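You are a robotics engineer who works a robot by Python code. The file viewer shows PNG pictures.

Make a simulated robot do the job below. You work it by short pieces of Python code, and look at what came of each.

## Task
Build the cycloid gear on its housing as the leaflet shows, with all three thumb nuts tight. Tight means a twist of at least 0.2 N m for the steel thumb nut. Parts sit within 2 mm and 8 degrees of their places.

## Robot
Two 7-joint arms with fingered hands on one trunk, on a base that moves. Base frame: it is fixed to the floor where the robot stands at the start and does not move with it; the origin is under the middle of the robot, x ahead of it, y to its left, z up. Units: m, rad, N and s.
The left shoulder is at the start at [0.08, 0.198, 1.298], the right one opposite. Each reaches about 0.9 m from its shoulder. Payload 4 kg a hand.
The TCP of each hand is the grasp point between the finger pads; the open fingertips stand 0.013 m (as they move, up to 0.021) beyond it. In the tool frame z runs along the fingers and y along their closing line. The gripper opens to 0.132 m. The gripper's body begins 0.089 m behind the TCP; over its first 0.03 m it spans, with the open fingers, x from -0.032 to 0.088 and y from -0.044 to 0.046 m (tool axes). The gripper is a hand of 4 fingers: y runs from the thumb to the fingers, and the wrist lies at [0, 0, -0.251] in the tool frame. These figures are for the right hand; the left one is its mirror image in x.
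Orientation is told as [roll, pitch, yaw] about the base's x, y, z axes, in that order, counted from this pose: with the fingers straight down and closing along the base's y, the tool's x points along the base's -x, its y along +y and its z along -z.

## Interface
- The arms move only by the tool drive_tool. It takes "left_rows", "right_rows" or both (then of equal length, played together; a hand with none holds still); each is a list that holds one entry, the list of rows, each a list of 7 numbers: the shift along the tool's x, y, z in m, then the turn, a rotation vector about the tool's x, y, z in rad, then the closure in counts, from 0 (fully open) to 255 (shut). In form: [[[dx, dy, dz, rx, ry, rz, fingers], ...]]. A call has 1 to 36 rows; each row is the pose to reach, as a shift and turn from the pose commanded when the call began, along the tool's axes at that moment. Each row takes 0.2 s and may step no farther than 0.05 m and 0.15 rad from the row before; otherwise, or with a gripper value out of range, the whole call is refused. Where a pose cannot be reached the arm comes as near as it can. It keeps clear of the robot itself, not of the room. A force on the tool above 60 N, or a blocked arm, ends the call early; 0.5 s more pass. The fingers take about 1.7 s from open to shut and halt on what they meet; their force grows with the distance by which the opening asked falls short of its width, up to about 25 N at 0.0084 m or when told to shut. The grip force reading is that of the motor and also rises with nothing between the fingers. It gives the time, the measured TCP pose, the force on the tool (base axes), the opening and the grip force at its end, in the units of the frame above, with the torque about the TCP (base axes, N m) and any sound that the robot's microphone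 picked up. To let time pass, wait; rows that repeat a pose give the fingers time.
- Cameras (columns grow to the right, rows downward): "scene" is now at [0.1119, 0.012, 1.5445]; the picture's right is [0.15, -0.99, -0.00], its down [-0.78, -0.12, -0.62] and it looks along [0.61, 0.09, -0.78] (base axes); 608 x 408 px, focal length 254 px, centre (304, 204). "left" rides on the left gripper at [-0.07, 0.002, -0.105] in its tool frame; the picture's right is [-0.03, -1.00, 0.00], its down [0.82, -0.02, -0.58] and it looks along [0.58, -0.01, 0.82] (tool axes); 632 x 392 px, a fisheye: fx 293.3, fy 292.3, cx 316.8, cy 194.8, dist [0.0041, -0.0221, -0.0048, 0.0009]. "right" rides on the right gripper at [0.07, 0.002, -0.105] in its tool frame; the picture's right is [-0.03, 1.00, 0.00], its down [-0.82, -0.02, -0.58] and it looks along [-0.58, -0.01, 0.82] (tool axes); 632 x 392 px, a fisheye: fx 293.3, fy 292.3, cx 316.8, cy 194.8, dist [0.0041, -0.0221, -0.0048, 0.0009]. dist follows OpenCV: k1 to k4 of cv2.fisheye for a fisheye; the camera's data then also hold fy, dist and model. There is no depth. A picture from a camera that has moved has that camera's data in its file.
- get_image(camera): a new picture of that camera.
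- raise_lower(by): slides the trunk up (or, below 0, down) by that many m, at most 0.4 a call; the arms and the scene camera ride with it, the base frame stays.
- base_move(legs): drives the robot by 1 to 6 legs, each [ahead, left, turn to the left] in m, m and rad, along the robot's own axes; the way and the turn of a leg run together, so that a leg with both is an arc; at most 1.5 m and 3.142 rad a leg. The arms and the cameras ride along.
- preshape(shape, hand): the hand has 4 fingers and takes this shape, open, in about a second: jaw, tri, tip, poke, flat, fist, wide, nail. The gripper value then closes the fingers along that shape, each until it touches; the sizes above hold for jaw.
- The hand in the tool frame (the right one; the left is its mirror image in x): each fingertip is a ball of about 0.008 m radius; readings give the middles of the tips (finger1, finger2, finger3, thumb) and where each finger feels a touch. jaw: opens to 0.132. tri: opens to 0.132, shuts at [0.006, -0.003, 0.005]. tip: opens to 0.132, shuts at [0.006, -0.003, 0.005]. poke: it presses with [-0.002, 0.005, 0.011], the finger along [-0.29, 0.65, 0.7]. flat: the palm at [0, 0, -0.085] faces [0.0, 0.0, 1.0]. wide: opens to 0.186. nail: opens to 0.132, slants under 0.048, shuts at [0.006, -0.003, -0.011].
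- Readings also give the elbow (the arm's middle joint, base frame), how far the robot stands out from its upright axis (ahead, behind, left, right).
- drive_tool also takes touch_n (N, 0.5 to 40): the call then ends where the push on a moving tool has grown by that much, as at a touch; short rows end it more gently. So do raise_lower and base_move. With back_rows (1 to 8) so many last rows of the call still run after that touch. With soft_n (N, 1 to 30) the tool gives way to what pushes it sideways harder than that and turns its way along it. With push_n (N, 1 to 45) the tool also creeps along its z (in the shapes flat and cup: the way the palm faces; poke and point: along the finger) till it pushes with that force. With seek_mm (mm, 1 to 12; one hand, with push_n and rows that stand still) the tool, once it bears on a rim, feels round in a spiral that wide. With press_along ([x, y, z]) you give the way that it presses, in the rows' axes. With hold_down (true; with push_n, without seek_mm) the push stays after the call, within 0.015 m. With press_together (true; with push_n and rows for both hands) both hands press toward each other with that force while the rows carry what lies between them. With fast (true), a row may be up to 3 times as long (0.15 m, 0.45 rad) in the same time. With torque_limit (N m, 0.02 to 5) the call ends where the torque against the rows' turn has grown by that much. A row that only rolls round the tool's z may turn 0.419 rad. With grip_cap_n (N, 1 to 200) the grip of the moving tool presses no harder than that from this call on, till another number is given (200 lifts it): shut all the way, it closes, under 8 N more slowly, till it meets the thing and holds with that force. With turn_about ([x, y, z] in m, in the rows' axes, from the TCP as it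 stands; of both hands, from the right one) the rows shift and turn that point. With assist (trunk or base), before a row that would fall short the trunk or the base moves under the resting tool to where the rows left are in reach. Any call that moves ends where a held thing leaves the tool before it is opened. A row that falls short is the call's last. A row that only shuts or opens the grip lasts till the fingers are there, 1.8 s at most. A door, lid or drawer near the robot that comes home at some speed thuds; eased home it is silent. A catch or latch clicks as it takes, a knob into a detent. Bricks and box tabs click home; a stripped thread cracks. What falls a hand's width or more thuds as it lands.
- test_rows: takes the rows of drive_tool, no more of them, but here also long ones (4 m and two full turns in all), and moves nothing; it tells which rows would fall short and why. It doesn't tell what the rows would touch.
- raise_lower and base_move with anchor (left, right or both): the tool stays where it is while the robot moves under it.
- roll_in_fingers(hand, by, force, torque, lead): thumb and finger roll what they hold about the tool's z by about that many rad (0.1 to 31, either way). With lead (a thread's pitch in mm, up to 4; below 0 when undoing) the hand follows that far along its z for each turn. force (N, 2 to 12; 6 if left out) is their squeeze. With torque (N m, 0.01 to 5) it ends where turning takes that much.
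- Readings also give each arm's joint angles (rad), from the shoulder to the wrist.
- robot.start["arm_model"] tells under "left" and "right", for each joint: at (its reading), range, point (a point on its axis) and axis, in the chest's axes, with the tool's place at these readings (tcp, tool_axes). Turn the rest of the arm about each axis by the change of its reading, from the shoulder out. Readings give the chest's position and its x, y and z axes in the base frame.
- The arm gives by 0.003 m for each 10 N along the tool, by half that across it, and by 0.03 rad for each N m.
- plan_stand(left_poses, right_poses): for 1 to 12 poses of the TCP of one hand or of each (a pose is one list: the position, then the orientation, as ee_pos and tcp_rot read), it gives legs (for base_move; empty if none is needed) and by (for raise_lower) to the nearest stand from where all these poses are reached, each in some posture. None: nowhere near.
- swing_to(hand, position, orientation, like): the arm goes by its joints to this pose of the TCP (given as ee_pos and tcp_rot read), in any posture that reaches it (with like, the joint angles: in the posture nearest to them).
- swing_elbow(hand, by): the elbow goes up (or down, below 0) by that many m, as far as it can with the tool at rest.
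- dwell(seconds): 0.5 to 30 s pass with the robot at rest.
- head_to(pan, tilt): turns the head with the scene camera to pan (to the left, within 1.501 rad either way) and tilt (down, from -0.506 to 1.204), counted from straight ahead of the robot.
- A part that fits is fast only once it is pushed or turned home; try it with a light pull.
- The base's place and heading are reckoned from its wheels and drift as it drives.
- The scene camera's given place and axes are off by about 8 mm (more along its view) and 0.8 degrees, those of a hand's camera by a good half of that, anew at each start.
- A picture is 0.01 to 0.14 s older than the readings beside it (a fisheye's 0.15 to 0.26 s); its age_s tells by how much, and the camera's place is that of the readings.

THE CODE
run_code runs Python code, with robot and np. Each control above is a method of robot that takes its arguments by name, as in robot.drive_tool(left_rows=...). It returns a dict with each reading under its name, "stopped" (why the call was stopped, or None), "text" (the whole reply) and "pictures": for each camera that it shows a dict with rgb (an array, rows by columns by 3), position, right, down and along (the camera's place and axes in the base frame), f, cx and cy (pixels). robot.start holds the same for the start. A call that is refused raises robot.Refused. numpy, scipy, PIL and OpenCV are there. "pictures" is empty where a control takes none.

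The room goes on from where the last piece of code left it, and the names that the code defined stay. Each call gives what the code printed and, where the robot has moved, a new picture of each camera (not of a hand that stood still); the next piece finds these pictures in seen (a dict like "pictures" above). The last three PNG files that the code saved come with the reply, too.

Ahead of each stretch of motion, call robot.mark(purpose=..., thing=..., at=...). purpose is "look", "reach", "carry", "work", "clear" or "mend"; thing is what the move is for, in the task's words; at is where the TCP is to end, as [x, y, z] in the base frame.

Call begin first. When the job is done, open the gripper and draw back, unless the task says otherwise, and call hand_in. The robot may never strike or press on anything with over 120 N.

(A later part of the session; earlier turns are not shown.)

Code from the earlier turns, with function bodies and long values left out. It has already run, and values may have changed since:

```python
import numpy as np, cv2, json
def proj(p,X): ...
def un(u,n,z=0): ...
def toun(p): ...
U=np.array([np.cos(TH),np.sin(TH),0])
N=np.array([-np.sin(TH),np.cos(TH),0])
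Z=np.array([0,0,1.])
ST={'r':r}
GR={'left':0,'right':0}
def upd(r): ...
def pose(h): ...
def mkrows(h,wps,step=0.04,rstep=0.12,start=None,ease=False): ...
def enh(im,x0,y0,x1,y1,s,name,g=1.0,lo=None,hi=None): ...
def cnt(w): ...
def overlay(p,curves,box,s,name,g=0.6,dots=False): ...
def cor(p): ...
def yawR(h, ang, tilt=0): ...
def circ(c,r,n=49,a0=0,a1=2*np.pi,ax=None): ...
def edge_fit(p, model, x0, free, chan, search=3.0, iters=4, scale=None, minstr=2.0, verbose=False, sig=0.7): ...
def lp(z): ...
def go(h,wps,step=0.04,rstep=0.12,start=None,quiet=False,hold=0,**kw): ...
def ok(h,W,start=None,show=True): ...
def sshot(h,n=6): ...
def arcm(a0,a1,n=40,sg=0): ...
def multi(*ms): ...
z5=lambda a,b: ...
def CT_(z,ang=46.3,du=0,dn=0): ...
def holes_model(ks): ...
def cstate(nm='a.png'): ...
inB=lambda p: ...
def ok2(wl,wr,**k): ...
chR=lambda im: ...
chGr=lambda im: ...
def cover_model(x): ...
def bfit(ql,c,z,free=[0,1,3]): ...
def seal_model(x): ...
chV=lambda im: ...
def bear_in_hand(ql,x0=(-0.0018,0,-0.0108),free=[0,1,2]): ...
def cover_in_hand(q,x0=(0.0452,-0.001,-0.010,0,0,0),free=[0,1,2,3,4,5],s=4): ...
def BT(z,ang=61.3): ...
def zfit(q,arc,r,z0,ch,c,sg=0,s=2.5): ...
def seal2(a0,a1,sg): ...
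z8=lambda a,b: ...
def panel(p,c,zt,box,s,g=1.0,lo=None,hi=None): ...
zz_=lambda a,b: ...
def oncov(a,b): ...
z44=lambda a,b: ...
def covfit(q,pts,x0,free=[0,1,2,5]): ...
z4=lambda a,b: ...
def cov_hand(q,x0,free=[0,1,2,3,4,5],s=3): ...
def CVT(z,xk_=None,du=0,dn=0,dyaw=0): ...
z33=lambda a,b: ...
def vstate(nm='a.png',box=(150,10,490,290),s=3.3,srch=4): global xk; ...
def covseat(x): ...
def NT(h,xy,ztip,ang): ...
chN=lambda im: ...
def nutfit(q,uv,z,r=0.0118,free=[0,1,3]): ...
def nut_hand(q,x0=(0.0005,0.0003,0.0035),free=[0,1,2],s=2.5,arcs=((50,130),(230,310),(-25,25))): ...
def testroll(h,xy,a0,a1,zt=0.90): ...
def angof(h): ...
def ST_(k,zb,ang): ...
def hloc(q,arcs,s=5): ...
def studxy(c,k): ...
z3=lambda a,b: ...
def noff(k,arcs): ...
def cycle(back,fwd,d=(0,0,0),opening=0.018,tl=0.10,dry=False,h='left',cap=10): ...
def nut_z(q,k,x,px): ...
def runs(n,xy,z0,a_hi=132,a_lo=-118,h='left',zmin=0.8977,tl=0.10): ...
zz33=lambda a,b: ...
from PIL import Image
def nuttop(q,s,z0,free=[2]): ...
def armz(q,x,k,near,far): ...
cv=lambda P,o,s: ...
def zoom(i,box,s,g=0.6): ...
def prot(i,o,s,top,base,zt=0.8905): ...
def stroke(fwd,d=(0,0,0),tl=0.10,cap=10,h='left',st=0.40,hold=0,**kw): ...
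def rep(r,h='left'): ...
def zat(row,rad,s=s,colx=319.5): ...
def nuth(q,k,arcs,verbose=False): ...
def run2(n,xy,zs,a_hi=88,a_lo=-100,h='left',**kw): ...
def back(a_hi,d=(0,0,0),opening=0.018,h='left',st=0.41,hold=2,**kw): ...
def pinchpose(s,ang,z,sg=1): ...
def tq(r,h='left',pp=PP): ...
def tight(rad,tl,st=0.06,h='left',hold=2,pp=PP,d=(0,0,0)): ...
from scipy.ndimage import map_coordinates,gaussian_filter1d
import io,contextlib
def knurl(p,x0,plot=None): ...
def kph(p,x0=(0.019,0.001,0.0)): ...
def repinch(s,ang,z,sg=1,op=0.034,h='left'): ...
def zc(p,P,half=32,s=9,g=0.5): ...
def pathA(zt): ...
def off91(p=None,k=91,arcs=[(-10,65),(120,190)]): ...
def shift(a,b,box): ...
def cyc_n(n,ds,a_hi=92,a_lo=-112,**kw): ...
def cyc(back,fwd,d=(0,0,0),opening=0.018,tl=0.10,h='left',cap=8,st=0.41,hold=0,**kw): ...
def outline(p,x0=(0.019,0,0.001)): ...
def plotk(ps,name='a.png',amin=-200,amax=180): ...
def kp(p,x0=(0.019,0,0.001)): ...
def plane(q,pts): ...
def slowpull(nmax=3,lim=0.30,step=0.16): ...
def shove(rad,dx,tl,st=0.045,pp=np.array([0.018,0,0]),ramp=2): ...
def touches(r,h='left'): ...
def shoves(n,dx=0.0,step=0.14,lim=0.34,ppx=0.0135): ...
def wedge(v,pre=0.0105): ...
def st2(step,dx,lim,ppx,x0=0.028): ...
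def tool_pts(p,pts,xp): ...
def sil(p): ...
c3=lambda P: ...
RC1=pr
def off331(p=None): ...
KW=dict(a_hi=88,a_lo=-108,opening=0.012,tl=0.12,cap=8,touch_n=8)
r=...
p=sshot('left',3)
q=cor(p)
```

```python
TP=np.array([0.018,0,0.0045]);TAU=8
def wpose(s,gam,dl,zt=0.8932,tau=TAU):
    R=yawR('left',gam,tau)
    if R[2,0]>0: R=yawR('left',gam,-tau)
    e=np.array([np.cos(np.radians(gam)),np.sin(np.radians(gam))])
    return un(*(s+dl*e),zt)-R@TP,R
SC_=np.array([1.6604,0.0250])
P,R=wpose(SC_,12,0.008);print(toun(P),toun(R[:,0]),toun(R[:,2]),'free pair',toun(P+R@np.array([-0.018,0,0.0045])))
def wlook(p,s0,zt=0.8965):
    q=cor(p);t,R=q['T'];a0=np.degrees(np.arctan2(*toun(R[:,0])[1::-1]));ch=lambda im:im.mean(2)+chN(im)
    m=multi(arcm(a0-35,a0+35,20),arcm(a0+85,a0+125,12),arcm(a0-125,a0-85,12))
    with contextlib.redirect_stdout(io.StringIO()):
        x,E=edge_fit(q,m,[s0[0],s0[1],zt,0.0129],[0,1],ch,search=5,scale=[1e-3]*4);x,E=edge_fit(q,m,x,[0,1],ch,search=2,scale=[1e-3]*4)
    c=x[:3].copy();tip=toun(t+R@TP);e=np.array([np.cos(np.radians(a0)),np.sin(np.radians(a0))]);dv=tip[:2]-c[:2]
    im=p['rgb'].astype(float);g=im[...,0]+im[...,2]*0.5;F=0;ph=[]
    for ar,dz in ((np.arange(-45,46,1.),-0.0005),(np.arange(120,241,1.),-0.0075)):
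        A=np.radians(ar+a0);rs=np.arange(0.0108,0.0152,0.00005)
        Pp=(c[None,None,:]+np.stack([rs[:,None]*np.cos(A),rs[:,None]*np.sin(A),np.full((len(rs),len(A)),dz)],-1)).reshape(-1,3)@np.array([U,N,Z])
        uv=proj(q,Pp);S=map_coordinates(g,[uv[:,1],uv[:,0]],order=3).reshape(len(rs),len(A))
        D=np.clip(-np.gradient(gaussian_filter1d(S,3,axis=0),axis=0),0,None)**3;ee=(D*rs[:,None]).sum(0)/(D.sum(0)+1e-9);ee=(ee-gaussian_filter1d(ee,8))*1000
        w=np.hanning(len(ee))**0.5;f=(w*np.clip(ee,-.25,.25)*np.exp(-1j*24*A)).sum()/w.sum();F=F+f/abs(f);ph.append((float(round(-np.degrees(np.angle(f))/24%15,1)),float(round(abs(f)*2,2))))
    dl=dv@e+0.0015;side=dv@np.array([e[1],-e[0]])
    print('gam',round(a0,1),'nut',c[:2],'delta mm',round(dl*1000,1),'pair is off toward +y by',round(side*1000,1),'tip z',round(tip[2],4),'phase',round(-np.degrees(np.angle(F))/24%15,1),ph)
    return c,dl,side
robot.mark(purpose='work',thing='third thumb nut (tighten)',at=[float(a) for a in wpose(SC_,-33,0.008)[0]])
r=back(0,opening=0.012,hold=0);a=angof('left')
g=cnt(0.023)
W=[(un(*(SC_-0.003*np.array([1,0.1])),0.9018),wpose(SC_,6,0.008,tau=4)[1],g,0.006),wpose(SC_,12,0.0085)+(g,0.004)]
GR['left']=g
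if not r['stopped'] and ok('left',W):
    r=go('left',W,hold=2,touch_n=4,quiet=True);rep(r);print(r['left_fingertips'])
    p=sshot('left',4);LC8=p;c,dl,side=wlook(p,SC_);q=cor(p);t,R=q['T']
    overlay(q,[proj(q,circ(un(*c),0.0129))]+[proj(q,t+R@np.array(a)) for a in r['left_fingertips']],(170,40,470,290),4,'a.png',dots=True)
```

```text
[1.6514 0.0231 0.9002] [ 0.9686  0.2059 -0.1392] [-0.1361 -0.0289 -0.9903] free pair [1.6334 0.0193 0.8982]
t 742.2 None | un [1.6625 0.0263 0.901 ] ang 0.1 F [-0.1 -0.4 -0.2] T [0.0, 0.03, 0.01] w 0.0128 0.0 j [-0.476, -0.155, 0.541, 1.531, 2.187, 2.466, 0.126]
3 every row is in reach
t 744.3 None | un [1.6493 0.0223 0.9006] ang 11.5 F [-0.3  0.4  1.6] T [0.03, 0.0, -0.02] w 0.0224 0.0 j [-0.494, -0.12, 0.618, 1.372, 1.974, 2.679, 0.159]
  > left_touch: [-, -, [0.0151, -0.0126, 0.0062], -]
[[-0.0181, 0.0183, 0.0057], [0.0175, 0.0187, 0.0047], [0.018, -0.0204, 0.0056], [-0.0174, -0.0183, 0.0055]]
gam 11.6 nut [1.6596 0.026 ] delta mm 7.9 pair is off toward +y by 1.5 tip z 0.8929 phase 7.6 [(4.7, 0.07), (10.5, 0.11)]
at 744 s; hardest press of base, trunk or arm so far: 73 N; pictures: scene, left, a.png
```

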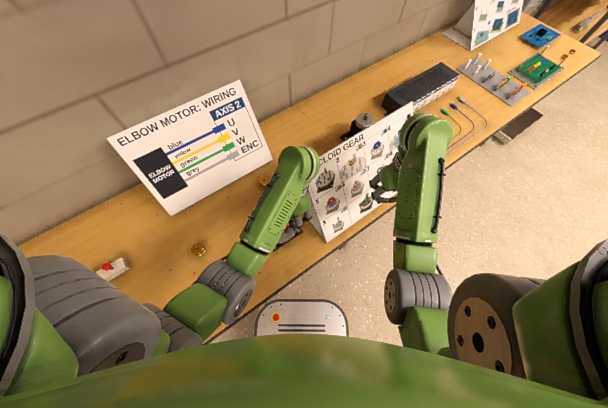

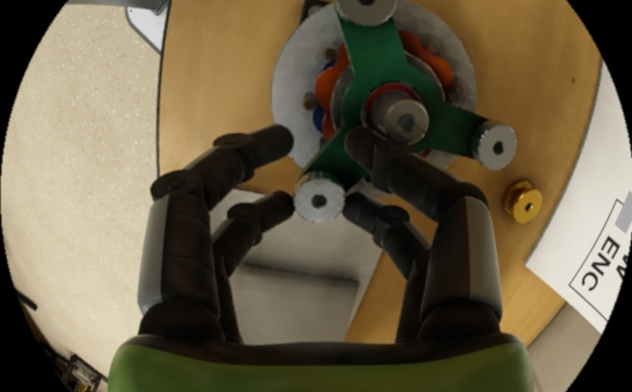

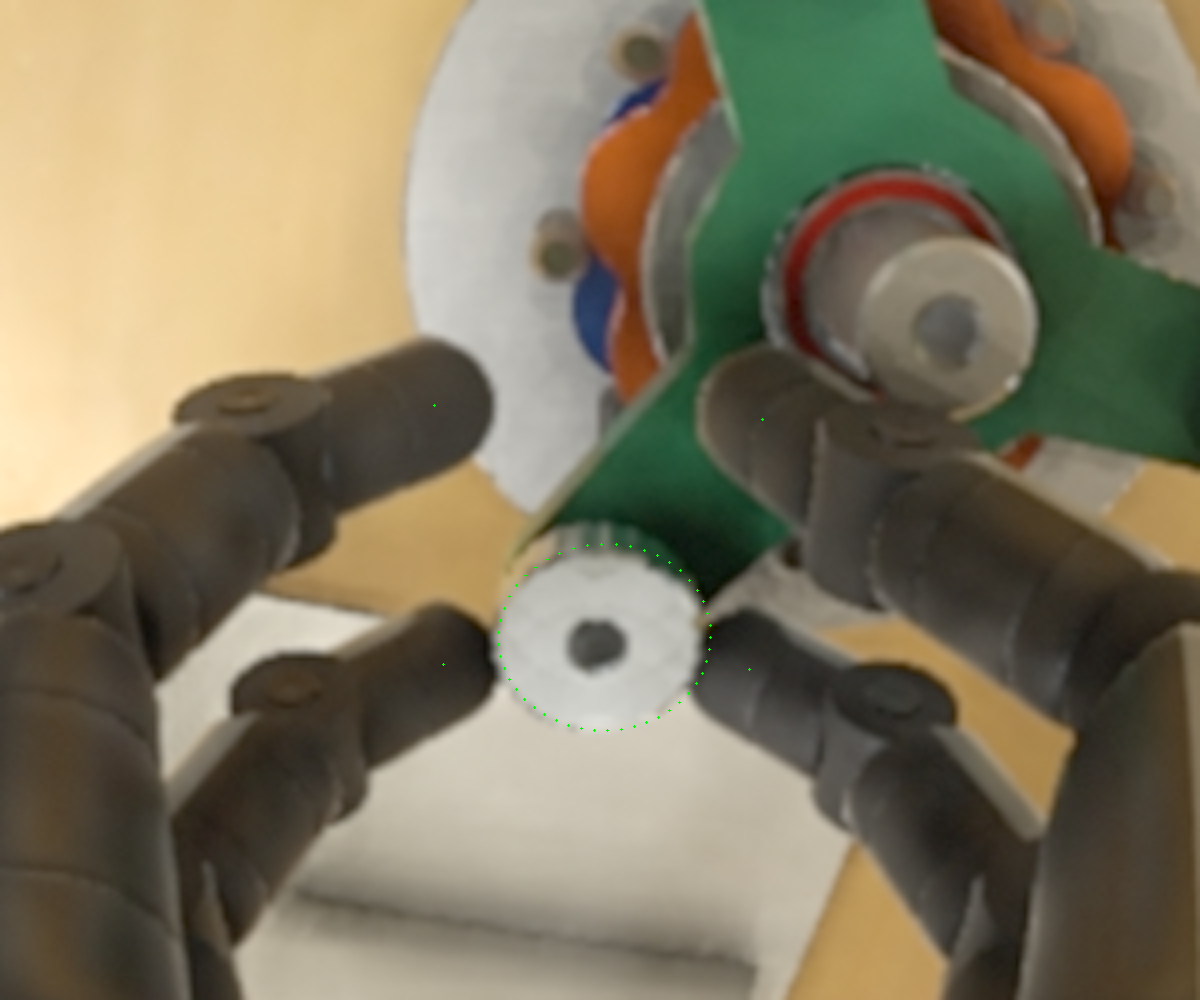

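```python
def hz(d):
    t,R=pose('left');a=np.radians(angof('left'));return R.T@un(d*np.cos(a),d*np.sin(a),0)
def wtq(r,c):
    t,R=pose('left');pp=R.T@(un(c[0],c[1],0.893)-t);return tq(r,pp=pp)
def wgrip(v,pre):
    v=[float(a) for a in v]
    r=upd(robot.drive_tool(left_rows=[[v+[0,0,0,GR['left']],v+[0,0,0,255.]]],grip_cap_n=8));GR['left']=255.;rep(r)
    tp=np.array(r['left_fingertips']);print('half gap mm',((tp[1,1]-tp[2,1])*500).round(1));c,dl,side=wlook(sshot('left',4),SC_)
    if not(0.0145<(tp[1,1]-tp[2,1])/2<0.0182 and 0.005<dl<0.0105): return False
    rows=[[float(a) for a in hz(-pre*f)]+[0,0,0,255.] for f in (0.38,0.76,1,1)]
    r=upd(robot.drive_tool(left_rows=[rows],grip_cap_n=200));rep(r);c,dl,side=wlook(sshot('left',4),SC_);wtq(r,c);return True
print(wgrip([0,-0.0008,0],0.009))
```

```text
t 749.6 None | un [1.6515 0.0233 0.8999] ang 12.1 F [ 3.8 -0.6 -0.6] T [0.01, -0.01, 0.02] w 0.0046 8.1 j [-0.492, -0.12, 0.62, 1.372, 1.972, 2.683, 0.162]
  > left_touch: [-, [0.0165, 0.0101, 0.0046], [0.0165, -0.0107, 0.0039], -]
half gap mm 13.2
gam 12.1 nut [1.6591 0.0245] delta mm 10.2 pair is off toward +y by -0.4 tip z 0.8927 phase 8.0 [(10.9, 0.08), (5.2, 0.09)]
False
at 750 s; hardest press of base, trunk or arm so far: 73 N; pictures: scene, left
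```

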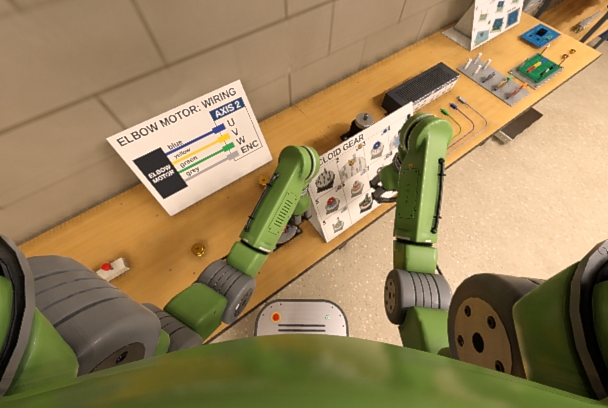

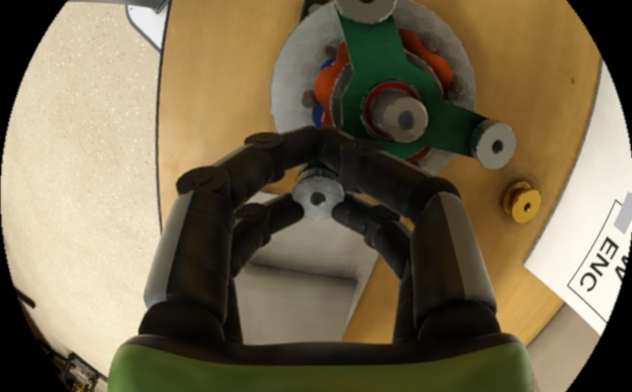

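```python
rows=[[float(a) for a in hz(-0.0105*f)]+[0,0,0,255.] for f in (0.45,0.85,1,1)]
tx=robot.test_rows(left_rows=[rows])['text'].split('\n')[0];print(tx)
if 'every row' in tx:
    r=upd(robot.drive_tool(left_rows=[rows],grip_cap_n=200));rep(r);c,dl,side=wlook(sshot('left',4),SC_);wtq(r,c)
```

```text
every row is in reach
t 750.5 None | un [1.6502 0.0233 0.9016] ang 11.8 F [24.7  4.8 -5.3] T [-0.04, -0.06, -0.03] w 0.0043 25.5 j [-0.489, -0.15, 0.634, 1.4, 1.97, 2.684, 0.154]
  > left_touch: [-, [0.018, 0.0109, 0.0041], [0.0168, -0.0111, 0.0039], -]
gam 11.8 nut [1.6599 0.025 ] delta mm 8.3 pair is off toward +y by -0.0 tip z 0.8941 phase 5.3 [(3.3, 0.05), (7.3, 0.09)]
  torque about the nut -0.035 F tool [25.7  0.3  1.9] tips [[-0.018, 0.0034, 0.0023], [0.018, 0.0134, 0.0035], [0.0179, -0.0129, 0.004], [-0.0184, -0.0034, 0.0038]]
at 751 s; hardest press of base, trunk or arm so far: 73 N; pictures: scene
```

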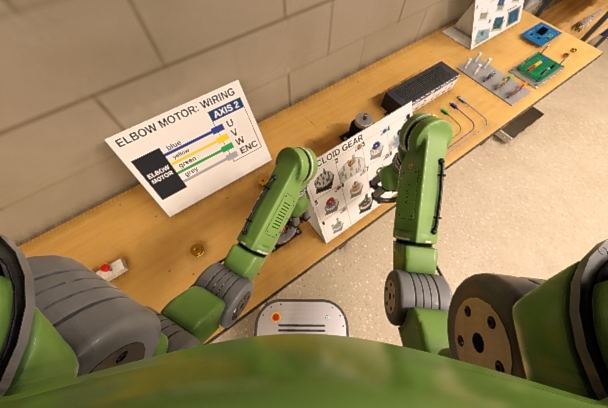

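```python
def wtw(deg,lim,ppd=0.0024,dx=0.0,st=0.045):
    t,R=pose('left');ax=R.T@(-Z);rad=np.radians(deg);n=int(np.ceil(rad/st));pp=TP+hz(ppd+dx);v=hz(-dx)
    rows=[[float(a) for a in list(v)+list(ax*rad*i/n)]+[255.] for i in range(1,n+1)]
    T0=ST['r']['left_ft_torque'][2]
    r=upd(robot.drive_tool(left_rows=[rows],torque_limit=max(0.06,lim-T0),turn_about=[float(a) for a in pp]));rep(r)
    c,dl,side=wlook(sshot('left',4),SC_);T=wtq(r,c);return r,dl,T
r,dl,T=wtw(22,0.32)
if not r['stopped'] and 0.0045<dl<0.0125 and abs(r['left_joint angles'][5])<2.78:
    r,dl,T=wtw(22,0.32)
```

```text
t 752.8 None | un [1.6489 0.026  0.9013] ang -10.0 F [25.5 -3.2 -4.8] T [-0.05, -0.09, 0.14] w 0.0044 25.4 j [-0.506, -0.188, 0.695, 1.361, 1.99, 2.604, -0.159]
  > left_touch: [-, [0.0186, 0.0111, 0.0043], [0.0184, -0.0119, 0.004], -]
gam -10.0 nut [1.6595 0.024 ] delta mm 7.2 pair is off toward +y by -0.1 tip z 0.8944 phase 2.6 [(1.2, 0.1), (3.9, 0.06)]
  torque about the nut 0.122 F tool [26.1 -1.2  1.2] tips [[-0.018, 0.0034, 0.0023], [0.018, 0.0134, 0.0035], [0.0177, -0.0142, 0.0042], [-0.0184, -0.0034, 0.0038]]
t 754.9 None | un [1.6494 0.031  0.9005] ang -31.8 F [23.3 -9.8 -2.2] T [-0.06, -0.12, 0.23] w 0.0043 25.4 j [-0.518, -0.223, 0.738, 1.346, 2.03, 2.512, -0.461]
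  > left_touch: [-, [0.0179, 0.0111, 0.0037], [0.0183, -0.0127, 0.0045], -]
gam -31.8 nut [1.6599 0.0258] delta mm 6.8 pair is off toward +y by 1.4 tip z 0.894 phase 1.0 [(13.5, 0.09), (3.5, 0.13)]
  torque about the nut 0.211 F tool [25.1 -4.  -1.4] tips [[-0.018, 0.0034, 0.0023], [0.0172, 0.0114, 0.0035], [0.0183, -0.0149, 0.0035], [-0.0184, -0.0034, 0.0038]]
at 755 s; hardest press of base, trunk or arm so far: 73 N; pictures: scene, left
```

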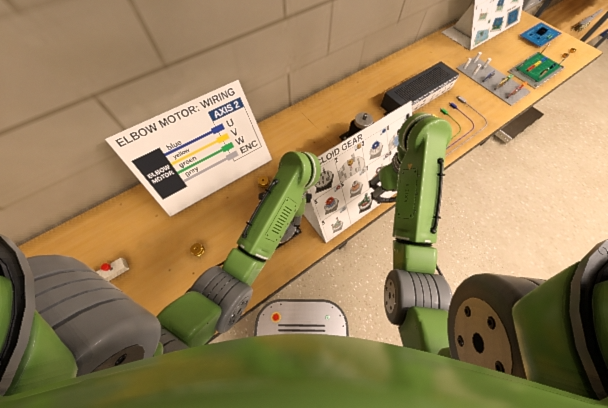

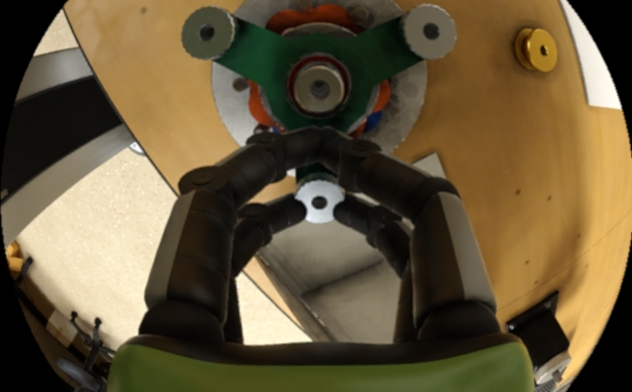

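```python
from PIL import Image
p=sshot('left',4)
c,dl,side=wlook(p,SC_)
print(ST['r']['text'])
Image.fromarray(np.clip(p['rgb'],0,255).astype(np.uint8)).resize((1264,784),Image.LANCZOS).save('l_now.png')
s=robot.get_image(camera='scene')['pictures']['scene']
Image.fromarray(s['rgb']).resize((1216,816),Image.LANCZOS).save('s_now.png')
pc,Rc=wpose(SC_,-32,-0.0024)
t,R=pose('left')
print('commanded est',toun(pc),'measured',toun(t),angof('left'))
```

```text
gam -31.8 nut [1.6599 0.0257] delta mm 6.8 pair is off toward +y by 1.4 tip z 0.894 phase 0.7 [(13.0, 0.09), (3.4, 0.13)]
time: 754.9
left_ee_pos: [1.5149, -0.6532, 0.9005]
left_tcp_rot: [0.009, -0.141, 2.16]
left_force: [17.2, -18.6, -2.2]
left_ft_torque: [-0.06, -0.12, 0.23]
left_width: 0.0043
left_grip_force: 25.4
left_shape: jaw
left_fingertips: [[-0.018, 0.0034, 0.0023], [0.0172, 0.0114, 0.0035], [0.0183, -0.0149, 0.0035], [-0.0184, -0.0034, 0.0038]]
left_touch: [-, [0.0179, 0.0111, 0.0037], [0.0183, -0.0127, 0.0045], -]
left_joint angles: [-0.518, -0.223, 0.738, 1.346, 2.03, 2.512, -0.461]
left_elbow: [1.2285, -0.6846, 1.1009]
right_ee_pos: [1.6811, -0.8786, 0.9854]
right_tcp_rot: [0.006, 0.003, 0.586]
right_force: [0.5, -0.2, 0.3]
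right_ft_torque: [-0.01, 0.0, -0.02]
right_width: 0.0001
right_grip_force: 10.4
right_shape: nail
right_fingertips: [[0.0172, 0.0046, -0.0118], [-0.0182, 0.0042, -0.0115], [-0.0184, -0.004, -0.0113], [0.0182, -0.0049, -0.0123]]
right_joint angles: [0.103, -0.45, 1.175, 1.297, 1.974, 2.723, 0.251]
right_elbow: [1.4104, -0.9969, 1.1355]
left joints allow a turn about the tool's z of: [2.793, -3.665]
trunk travel left (down, up): [-0.801, 0.039]
robot x, y, heading: [1.1798, -0.8951, 0.542]
stands out: [0.493, 0.275, 0.288, 0.301]
chest position: [1.1908, -0.8995, 1.3919]
chest axes: [[0.8587, 0.5124, -0.0027], [-0.5124, 0.8587, 0.0048], [0.0047, -0.0027, 1.0]]
head pan, tilt: [0.002, 1.1]
hardest press of base, trunk or arm so far: 73 N
stops so far: 2, the hardest at 62 N
commanded est [1.6438 0.0354 0.9002] measured [1.6494 0.031  0.9005] -31.84111625174218
at 755 s; hardest press of base, trunk or arm so far: 73 N; pictures: l_now.png, s_now.png
```

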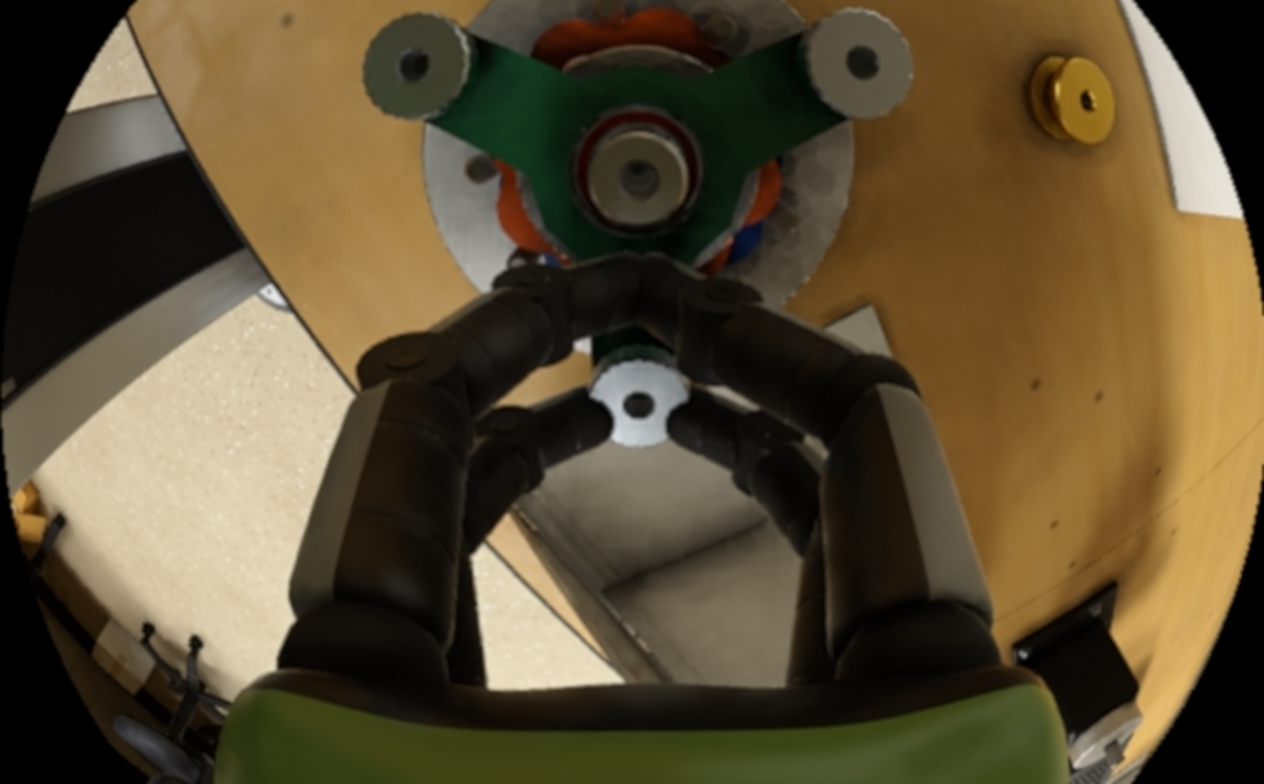

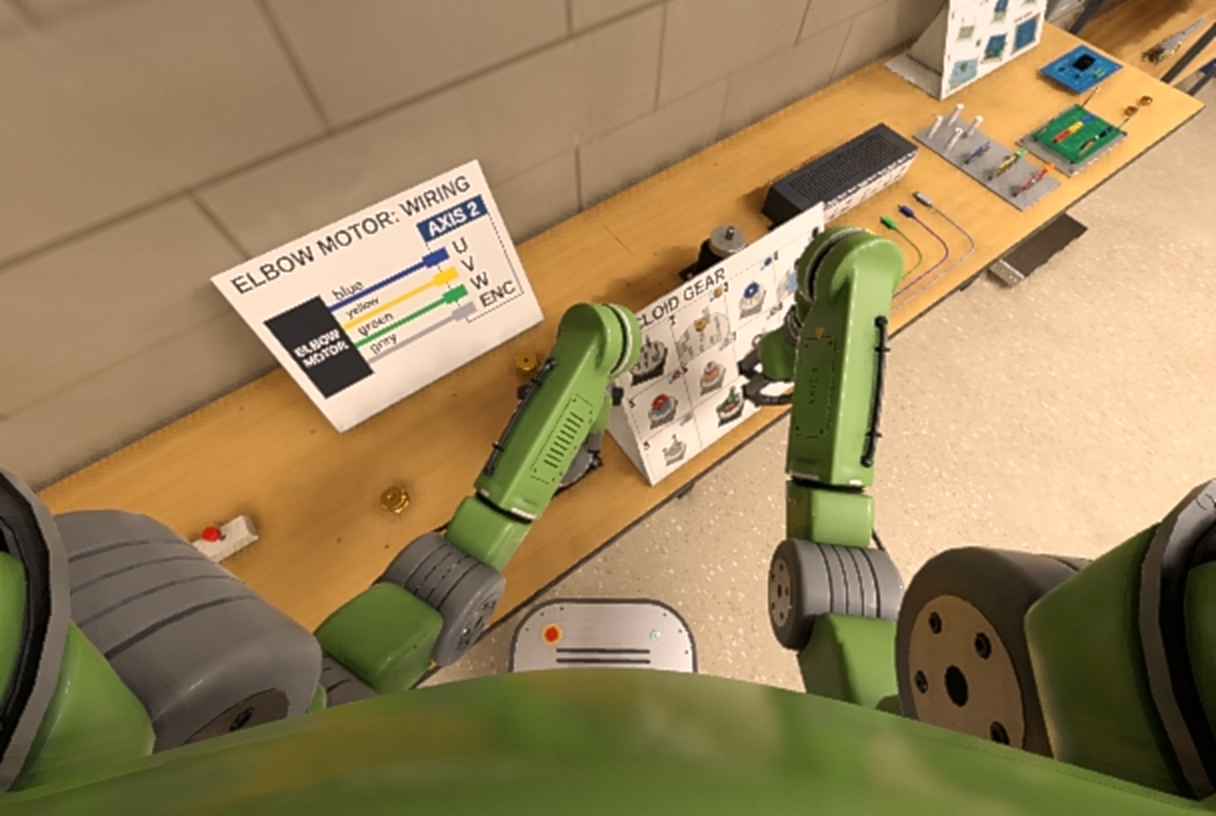

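```python
robot.mark(purpose='work',thing='thumb nut',at=[float(a) for a in wpose(SC_,12,0.007)[0]])
v=lambda d:[float(a) for a in hz(d)]
g=cnt(0.023)
rows=[v(0.005)+[0,0,0,255.],v(0.0095)+[0,0,0,255.],v(0.0095)+[0,0,0,g],v(0.0095)+[0,0,0,g]]
r=upd(robot.drive_tool(left_rows=[rows]));GR['left']=g;rep(r)
print(r['left_fingertips'],r['left_touch'],r['left_force'],r['left_ft_torque'])
c,dl,side=wlook(sshot('left',4),SC_)
print(toun(pose('left')[0]),toun(wpose(SC_,-32,0.007)[0]))
```

```text
t 756.5 None | un [1.6498 0.0308 0.8994] ang -32.0 F [-0.1  0.6  0.5] T [0.01, 0.02, 0.0] w 0.0223 0.1 j [-0.534, -0.209, 0.731, 1.328, 2.019, 2.512, -0.452]
Traceback (most recent call last):
  File "code300", line 6, in <module>
    print(r['left_fingertips'],r['left_touch'],r['left_force'],r['left_ft_torque'])
                               ~^^^^^^^^^^^^^^
KeyError: 'left_touch'
at 756 s; hardest press of base, trunk or arm so far: 73 N; pictures: scene, left
```

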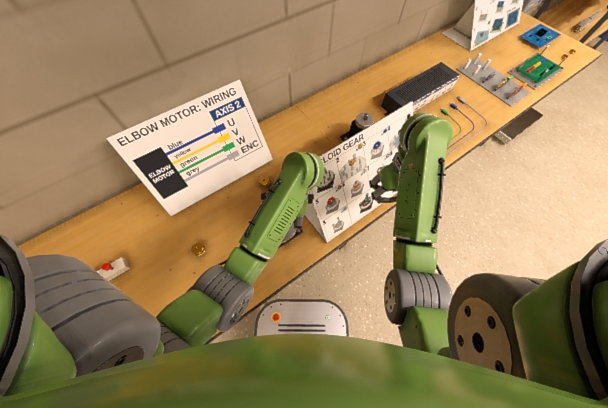

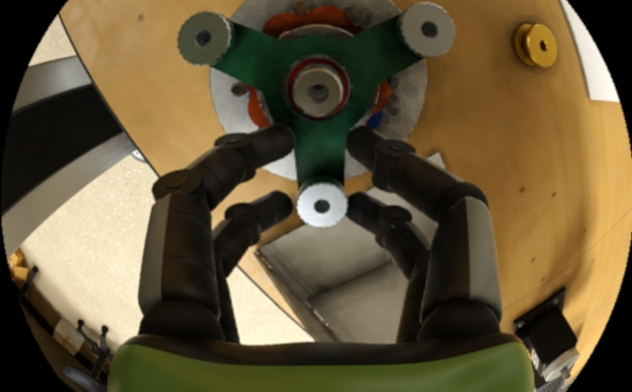

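```python
c,dl,side=wlook(sshot('left',4),SC_)
print(r['left_fingertips'])
print(toun(pose('left')[0]),toun(wpose(SC_,-32,0.007)[0]))
wps=[(*wpose(SC_,gm,0.007),GR['left']) for gm in (-25.5,-18,-10.5,-3,4.5,12)]
rows=mkrows('left',wps,0.04,0.14)
print(len(rows));print(np.round(rows,4))
print(robot.test_rows(left_rows=[rows])['text'])
```

```text
gam -32.0 nut [1.6609 0.0248] delta mm 5.7 pair is off toward +y by 1.5 tip z 0.8922 phase 2.2 [(3.8, 0.09), (0.6, 0.09)]
[[-0.0179, 0.0185, 0.0053], [0.0185, 0.0196, 0.0045], [0.0185, -0.0211, 0.0051], [-0.0185, -0.0197, 0.0052]]
[1.6498 0.0308 0.8994] [1.6518 0.0304 0.9002]
6
[[  0.0018   0.0005  -0.001   -0.0074   0.0109  -0.1124 211.    ]
 [  0.002    0.0018  -0.0011  -0.0263   0.0114  -0.242  211.    ]
 [  0.0024   0.0031  -0.0011  -0.0453   0.0119  -0.3715 211.    ]
 [  0.003    0.0043  -0.0012  -0.0643   0.0124  -0.501  211.    ]
 [  0.0037   0.0054  -0.0013  -0.0833   0.0129  -0.6305 211.    ]
 [  0.0045   0.0064  -0.0014  -0.1023   0.0133  -0.76   211.    ]]
every row is in reach
left fingertips at the last pose, as now bent (base frame): [[1.49, -0.676, 0.898], [1.525, -0.684, 0.894], [1.534, -0.645, 0.894], [1.499, -0.638, 0.898]]
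at 756 s; hardest press of base, trunk or arm so far: 73 N; pictures: scene
```

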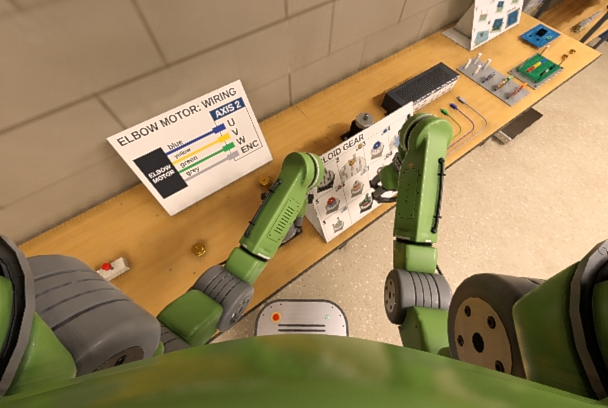

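```python
r=upd(robot.drive_tool(left_rows=[rows+[rows[-1]]*2]));rep(r)
c,dl,side=wlook(sshot('left',4),SC_)
print(r['left_fingertips'],r.get('left_touch'))
```

```text
t 758.2 None | un [1.65  0.022 0.901] ang 11.8 F [0.2 0.8 0.1] T [0.01, -0.02, -0.02] w 0.022 0.1 j [-0.492, -0.124, 0.614, 1.384, 1.986, 2.669, 0.173]
gam 11.9 nut [1.6603 0.0236] delta mm 8.3 pair is off toward +y by -0.5 tip z 0.8936 phase 3.7 [(5.0, 0.03), (2.5, 0.12)]
[[-0.0179, 0.0185, 0.0053], [0.0185, 0.0196, 0.0045], [0.0178, -0.0199, 0.0053], [-0.0185, -0.0197, 0.0052]] None
at 758 s; hardest press of base, trunk or arm so far: 73 N; pictures: scene, left
```

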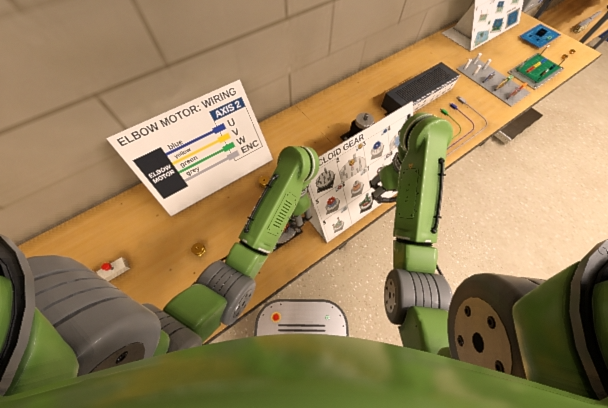

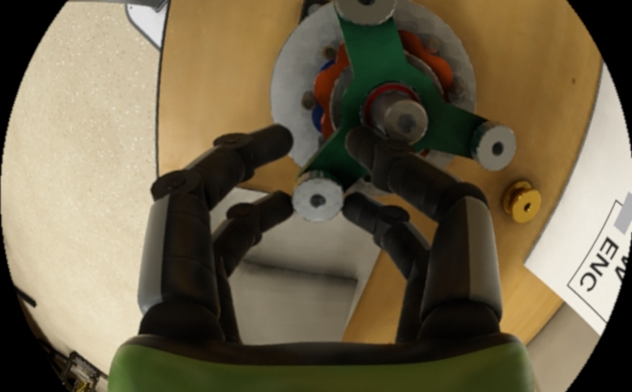

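```python
t,R=pose('left')
v=[float(a) for a in hz(-0.0016)+R.T@np.array([0,0,-0.0003])]
r=upd(robot.drive_tool(left_rows=[[v+[0,0,0,GR['left']],v+[0,0,0,255.]]],grip_cap_n=8));GR['left']=255.;rep(r)
tp=np.array(r['left_fingertips']);print('half gap mm',((tp[1,1]-tp[2,1])*500).round(1),tp.tolist(),r.get('left_touch'))
c,dl,side=wlook(sshot('left',4),SC_)
```

```text
t 763.5 None | un [1.6506 0.0227 0.9002] ang 11.7 F [ 6.9  1.9 -1.1] T [0.0, -0.04, -0.01] w 0.0049 8.2 j [-0.49, -0.127, 0.616, 1.389, 1.988, 2.667, 0.171]
  > left_touch: [-, [0.017, 0.0106, 0.0044], [0.0173, -0.0113, 0.0039], -]
half gap mm 12.9 [[-0.0182, 0.0036, 0.0039], [0.0183, 0.0128, 0.0025], [0.0187, -0.013, 0.0039], [-0.018, -0.0054, 0.0038]] [None, [0.017, 0.0106, 0.0044], [0.0173, -0.0113, 0.0039], None]
gam 11.7 nut [1.6596 0.0252] delta mm 9.3 pair is off toward +y by 0.7 tip z 0.8933 phase 4.4 [(7.0, 0.03), (1.9, 0.13)]
at 764 s; hardest press of base, trunk or arm so far: 73 N; pictures: scene, left
```

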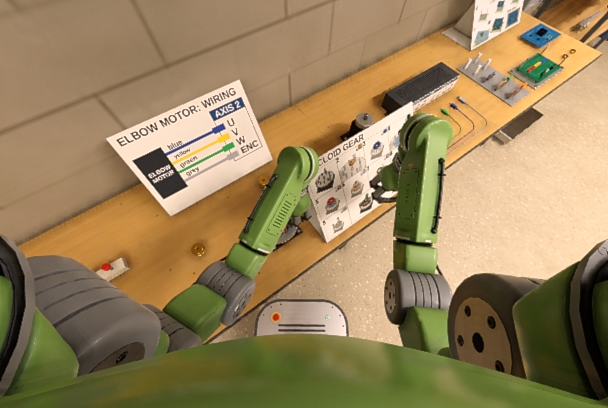

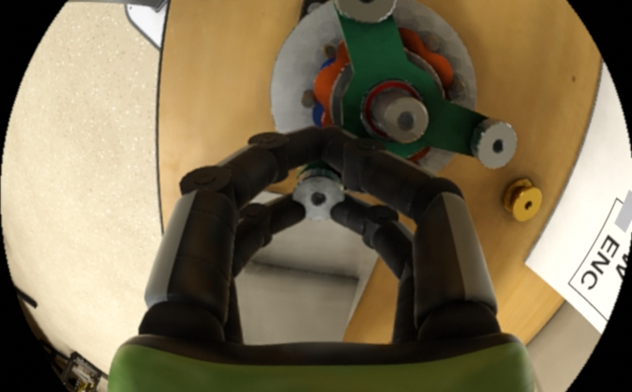

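```python
rows=[[float(a) for a in hz(-0.0105*f)]+[0,0,0,255.] for f in (.45,.85,1,1)]
r=upd(robot.drive_tool(left_rows=[rows],grip_cap_n=200));rep(r)
c,dl,side=wlook(sshot('left',4),SC_);wtq(r,c)
```

```text
t 764.7 None | un [1.6494 0.0221 0.902 ] ang 11.4 F [31.3  6.5 -8.8] T [0.02, -0.04, -0.09] w 0.0052 25.0 j [-0.487, -0.157, 0.628, 1.417, 1.988, 2.667, 0.161]
  > left_touch: [-, [0.0181, 0.0112, 0.0029], [0.0178, -0.0123, 0.0031], -]
gam 11.4 nut [1.6598 0.0247] delta mm 7.9 pair is off toward +y by 0.9 tip z 0.8953 phase 0.8 [(14.7, 0.06), (1.9, 0.1)]
  torque about the nut -0.079 F tool [32.8 -0.2  4.8] tips [[-0.018, 0.0021, 0.0039], [0.018, 0.0113, 0.0037], [0.0181, -0.013, 0.0038], [-0.0173, -0.0032, 0.004]]
at 765 s; hardest press of base, trunk or arm so far: 73 N; pictures: scene
```

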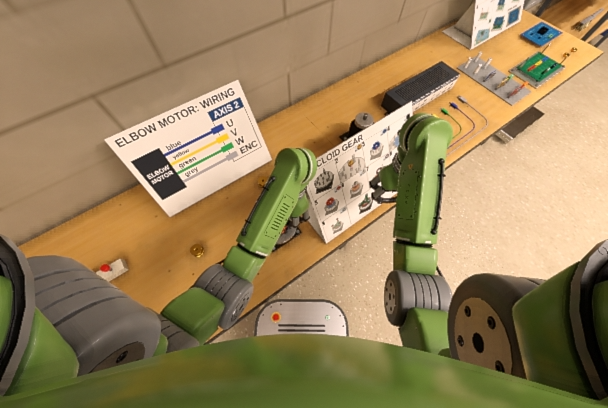

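```python
def wtw2(deg,lim,ppd=0.0024,dx=0.0,dz=0.0,st=0.045):
    t,R=pose('left');ax=R.T@(-Z);rad=np.radians(deg);n=int(np.ceil(rad/st));pp=TP+hz(ppd+dx);v=hz(-dx)+R.T@np.array([0,0,dz])
    rows=[[float(a) for a in list(v*min(1,i/2))+list(ax*rad*i/n)]+[255.] for i in range(1,n+1)]
    T0=ST['r']['left_ft_torque'][2]
    r=upd(robot.drive_tool(left_rows=[rows],torque_limit=max(0.06,lim-T0),turn_about=[float(a) for a in pp]));rep(r)
    c,dl,side=wlook(sshot('left',4),SC_);T=wtq(r,c);return r,dl,T
r,dl,T=wtw2(22,0.32,dz=-0.0015)
```

```text
t 767.7 None | un [1.6503 0.0262 0.9017] ang -10.0 F [31.1 -1.2 -6.7] T [0.04, -0.09, 0.24] w 0.0051 24.9 j [-0.503, -0.192, 0.686, 1.379, 2.009, 2.595, -0.15]
  > left_touch: [-, [0.0164, 0.0099, 0.0026], [0.0175, -0.0126, 0.004], -]
gam -10.0 nut [1.6606 0.0249] delta mm 8.4 pair is off toward +y by 0.6 tip z 0.8943 phase 4.3 [(6.4, 0.04), (2.3, 0.1)]
  torque about the nut 0.213 F tool [31.4 -4.3  2.7] tips [[-0.018, 0.0021, 0.0039], [0.018, 0.0111, 0.003], [0.0181, -0.013, 0.0042], [-0.0173, -0.0032, 0.004]]
at 768 s; hardest press of base, trunk or arm so far: 73 N; pictures: scene, left
```

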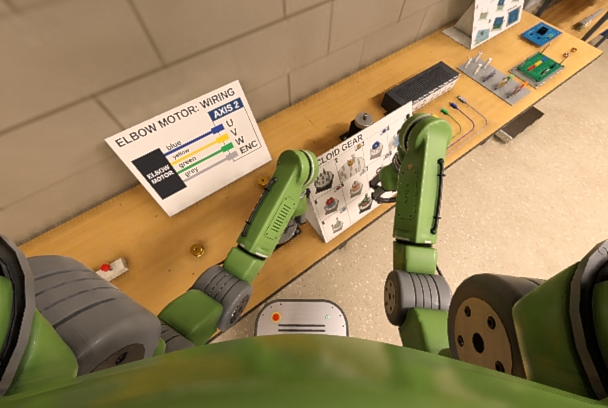

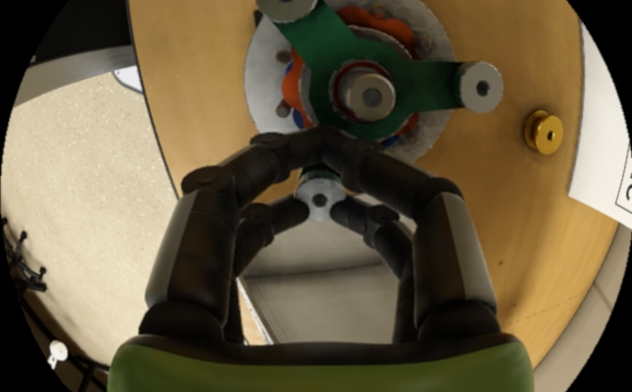

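```python
r,dl,T=wtw2(23,0.33,dz=-0.0005)
```

```text
t 769.9 None | un [1.6502 0.0301 0.9007] ang -33.0 F [ 25.7 -11.6  -0.6] T [-0.08, -0.12, 0.06] w 0.0052 25.1 j [-0.513, -0.229, 0.728, 1.365, 2.054, 2.494, -0.471]
  > left_touch: [-, [0.018, 0.0095, 0.0031], [0.0175, -0.0139, 0.004], -]
gam -33.1 nut [1.6604 0.0256] delta mm 8.1 pair is off toward +y by 2.6 tip z 0.8937 phase 6.6 [(8.7, 0.01), (4.4, 0.13)]
  torque about the nut 0.064 F tool [27.7 -4.3 -2.9] tips [[-0.018, 0.0021, 0.0039], [0.0186, 0.0096, 0.0032], [0.0179, -0.0141, 0.0046], [-0.0173, -0.0032, 0.004]]
at 770 s; hardest press of base, trunk or arm so far: 73 N; pictures: scene, left
```

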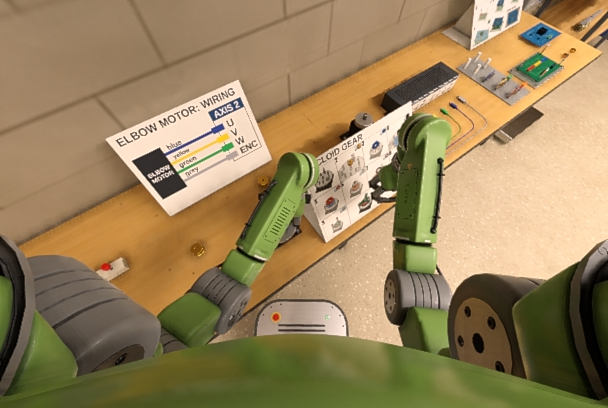

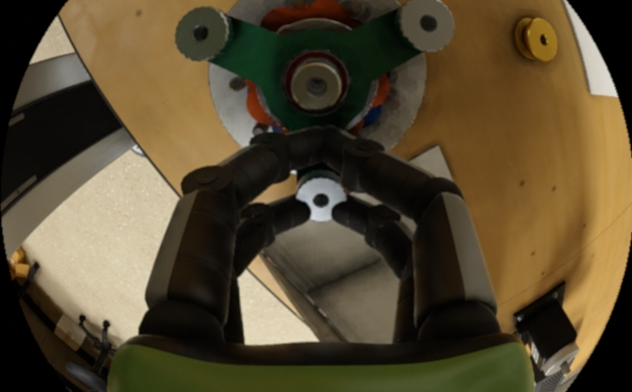

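```python
print(r['text'])
p=sshot('left',8)
im=np.clip(p['rgb'],0,255).astype(np.uint8)
Image.fromarray(im[150:250,260:380]).resize((1200,1000),Image.BICUBIC).save('z.png')
for i in range(2): wlook(sshot('left',8),SC_)
```

```text
time: 769.9
left_ee_pos: [1.5152, -0.6543, 0.9007]
left_tcp_rot: [0.006, -0.124, 2.139]
left_force: [18.6, -21.2, -0.6]
left_ft_torque: [-0.08, -0.12, 0.06]
left_width: 0.0052
left_grip_force: 25.1
left_shape: jaw
left_fingertips: [[-0.018, 0.0021, 0.0039], [0.0186, 0.0096, 0.0032], [0.0179, -0.0141, 0.0046], [-0.0173, -0.0032, 0.004]]
left_touch: [-, [0.018, 0.0095, 0.0031], [0.0175, -0.0139, 0.004], -]
left_joint angles: [-0.513, -0.229, 0.728, 1.365, 2.054, 2.494, -0.471]
left_elbow: [1.2234, -0.6846, 1.0991]
right_ee_pos: [1.6805, -0.8775, 0.985]
right_tcp_rot: [0.006, 0.001, 0.586]
right_force: [0.3, -0.3, -0.9]
right_ft_torque: [0.02, 0.01, -0.01]
right_width: 0.0001
right_grip_force: 10.3
right_shape: nail
right_fingertips: [[0.0181, 0.0025, -0.0117], [-0.018, 0.0025, -0.0125], [-0.0184, -0.004, -0.0113], [0.0182, -0.0049, -0.0123]]
right_joint angles: [0.103, -0.45, 1.175, 1.297, 1.974, 2.723, 0.253]
right_elbow: [1.4143, -0.9984, 1.1401]
left joints allow a turn about the tool's z of: [2.793, -3.665]
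trunk travel left (down, up): [-0.801, 0.039]
robot x, y, heading: [1.1798, -0.8951, 0.542]
stands out: [0.492, 0.275, 0.287, 0.301]
chest position: [1.1903, -0.8992, 1.3907]
chest axes: [[0.8586, 0.5126, -0.0021], [-0.5126, 0.8586, 0.0048], [0.0043, -0.003, 1.0]]
head pan, tilt: [0.002, 1.1]
hardest press of base, trunk or arm so far: 73 N
stops so far: 2, the hardest at 62 N
gam -33.1 nut [1.6604 0.0256] delta mm 8.1 pair is off toward +y by 2.6 tip z 0.8937 phase 6.2 [(7.9, 0.03), (4.4, 0.12)]
gam -33.1 nut [1.6604 0.0256] delta mm 8.1 pair is off toward +y by 2.6 tip z 0.8937 phase 6.2 [(7.9, 0.02), (4.4, 0.12)]
at 770 s; hardest press of base, trunk or arm so far: 73 N; pictures: z.png
```

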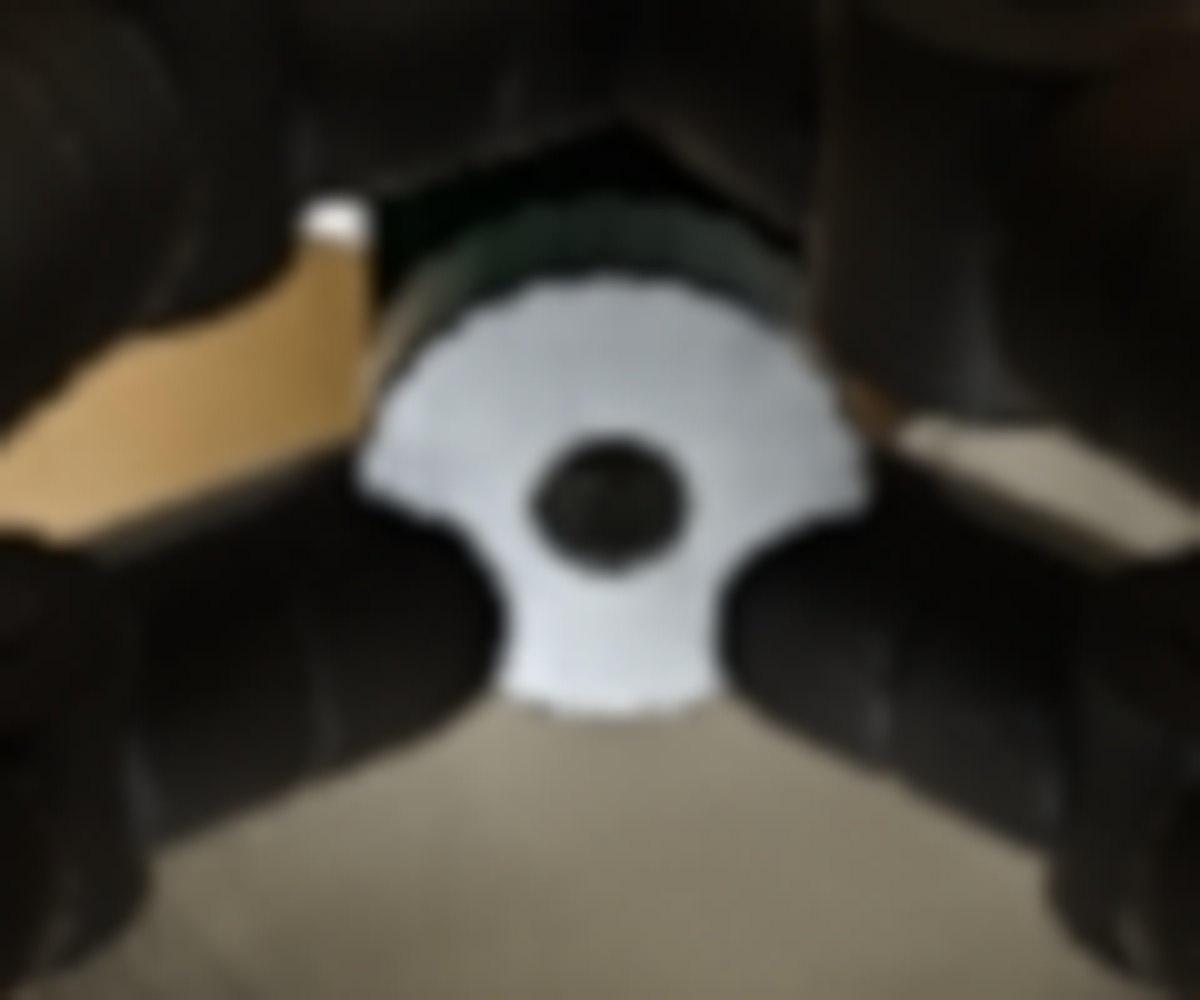

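```python
robot.mark(purpose='work',thing='thumb nut',at=[float(a) for a in wpose(SC_,10,0.0056)[0]])
t,R=pose('left')
v=lambda d,z:[float(a) for a in hz(d)+R.T@np.array([0,0,z])]
g=cnt(0.023)
rows=[v(0.006,0.001)+[0,0,0,255.],v(0.011,0.002)+[0,0,0,255.],v(0.011,0.002)+[0,0,0,g]]
r=upd(robot.drive_tool(left_rows=[rows]));GR['left']=g;rep(r)
if np.linalg.norm(r['left_force'])<3:
    wps=[(*wpose(SC_,gm,0.0058),g) for gm in (-26,-19,-11.5,-4.5,3,10)]
    rows=mkrows('left',wps,0.04,0.14);print(len(rows),np.round(rows[0],4))
    r=upd(robot.drive_tool(left_rows=[rows+[rows[-1]]*2]));rep(r)
c,dl,side=wlook(sshot('left',4),SC_)
```

```text
t 771.6 None | un [1.6508 0.0282 0.9007] ang -33.1 F [-0.2  0.1 -0.2] T [-0.03, 0.01, -0.06] w 0.0224 0.0 j [-0.534, -0.215, 0.726, 1.342, 2.035, 2.503, -0.461]
  > left_touch: [-, -, [0.0162, -0.0152, 0.0061], -]
6 [ -0.0015  -0.0012   0.0007  -0.0122  -0.0013  -0.1228 211.    ]
t 773.3 None | un [1.6492 0.0237 0.9002] ang 10.0 F [0.6 0.2 1. ] T [-0.01, -0.01, -0.04] w 0.0224 0.0 j [-0.49, -0.122, 0.621, 1.367, 1.977, 2.674, 0.133]
gam 10.1 nut [1.6604 0.0246] delta mm 7.5 pair is off toward +y by -1.2 tip z 0.8929 phase 3.5 [(6.0, 0.06), (1.0, 0.08)]
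at 773 s; hardest press of base, trunk or arm so far: 73 N; pictures: scene, left
```

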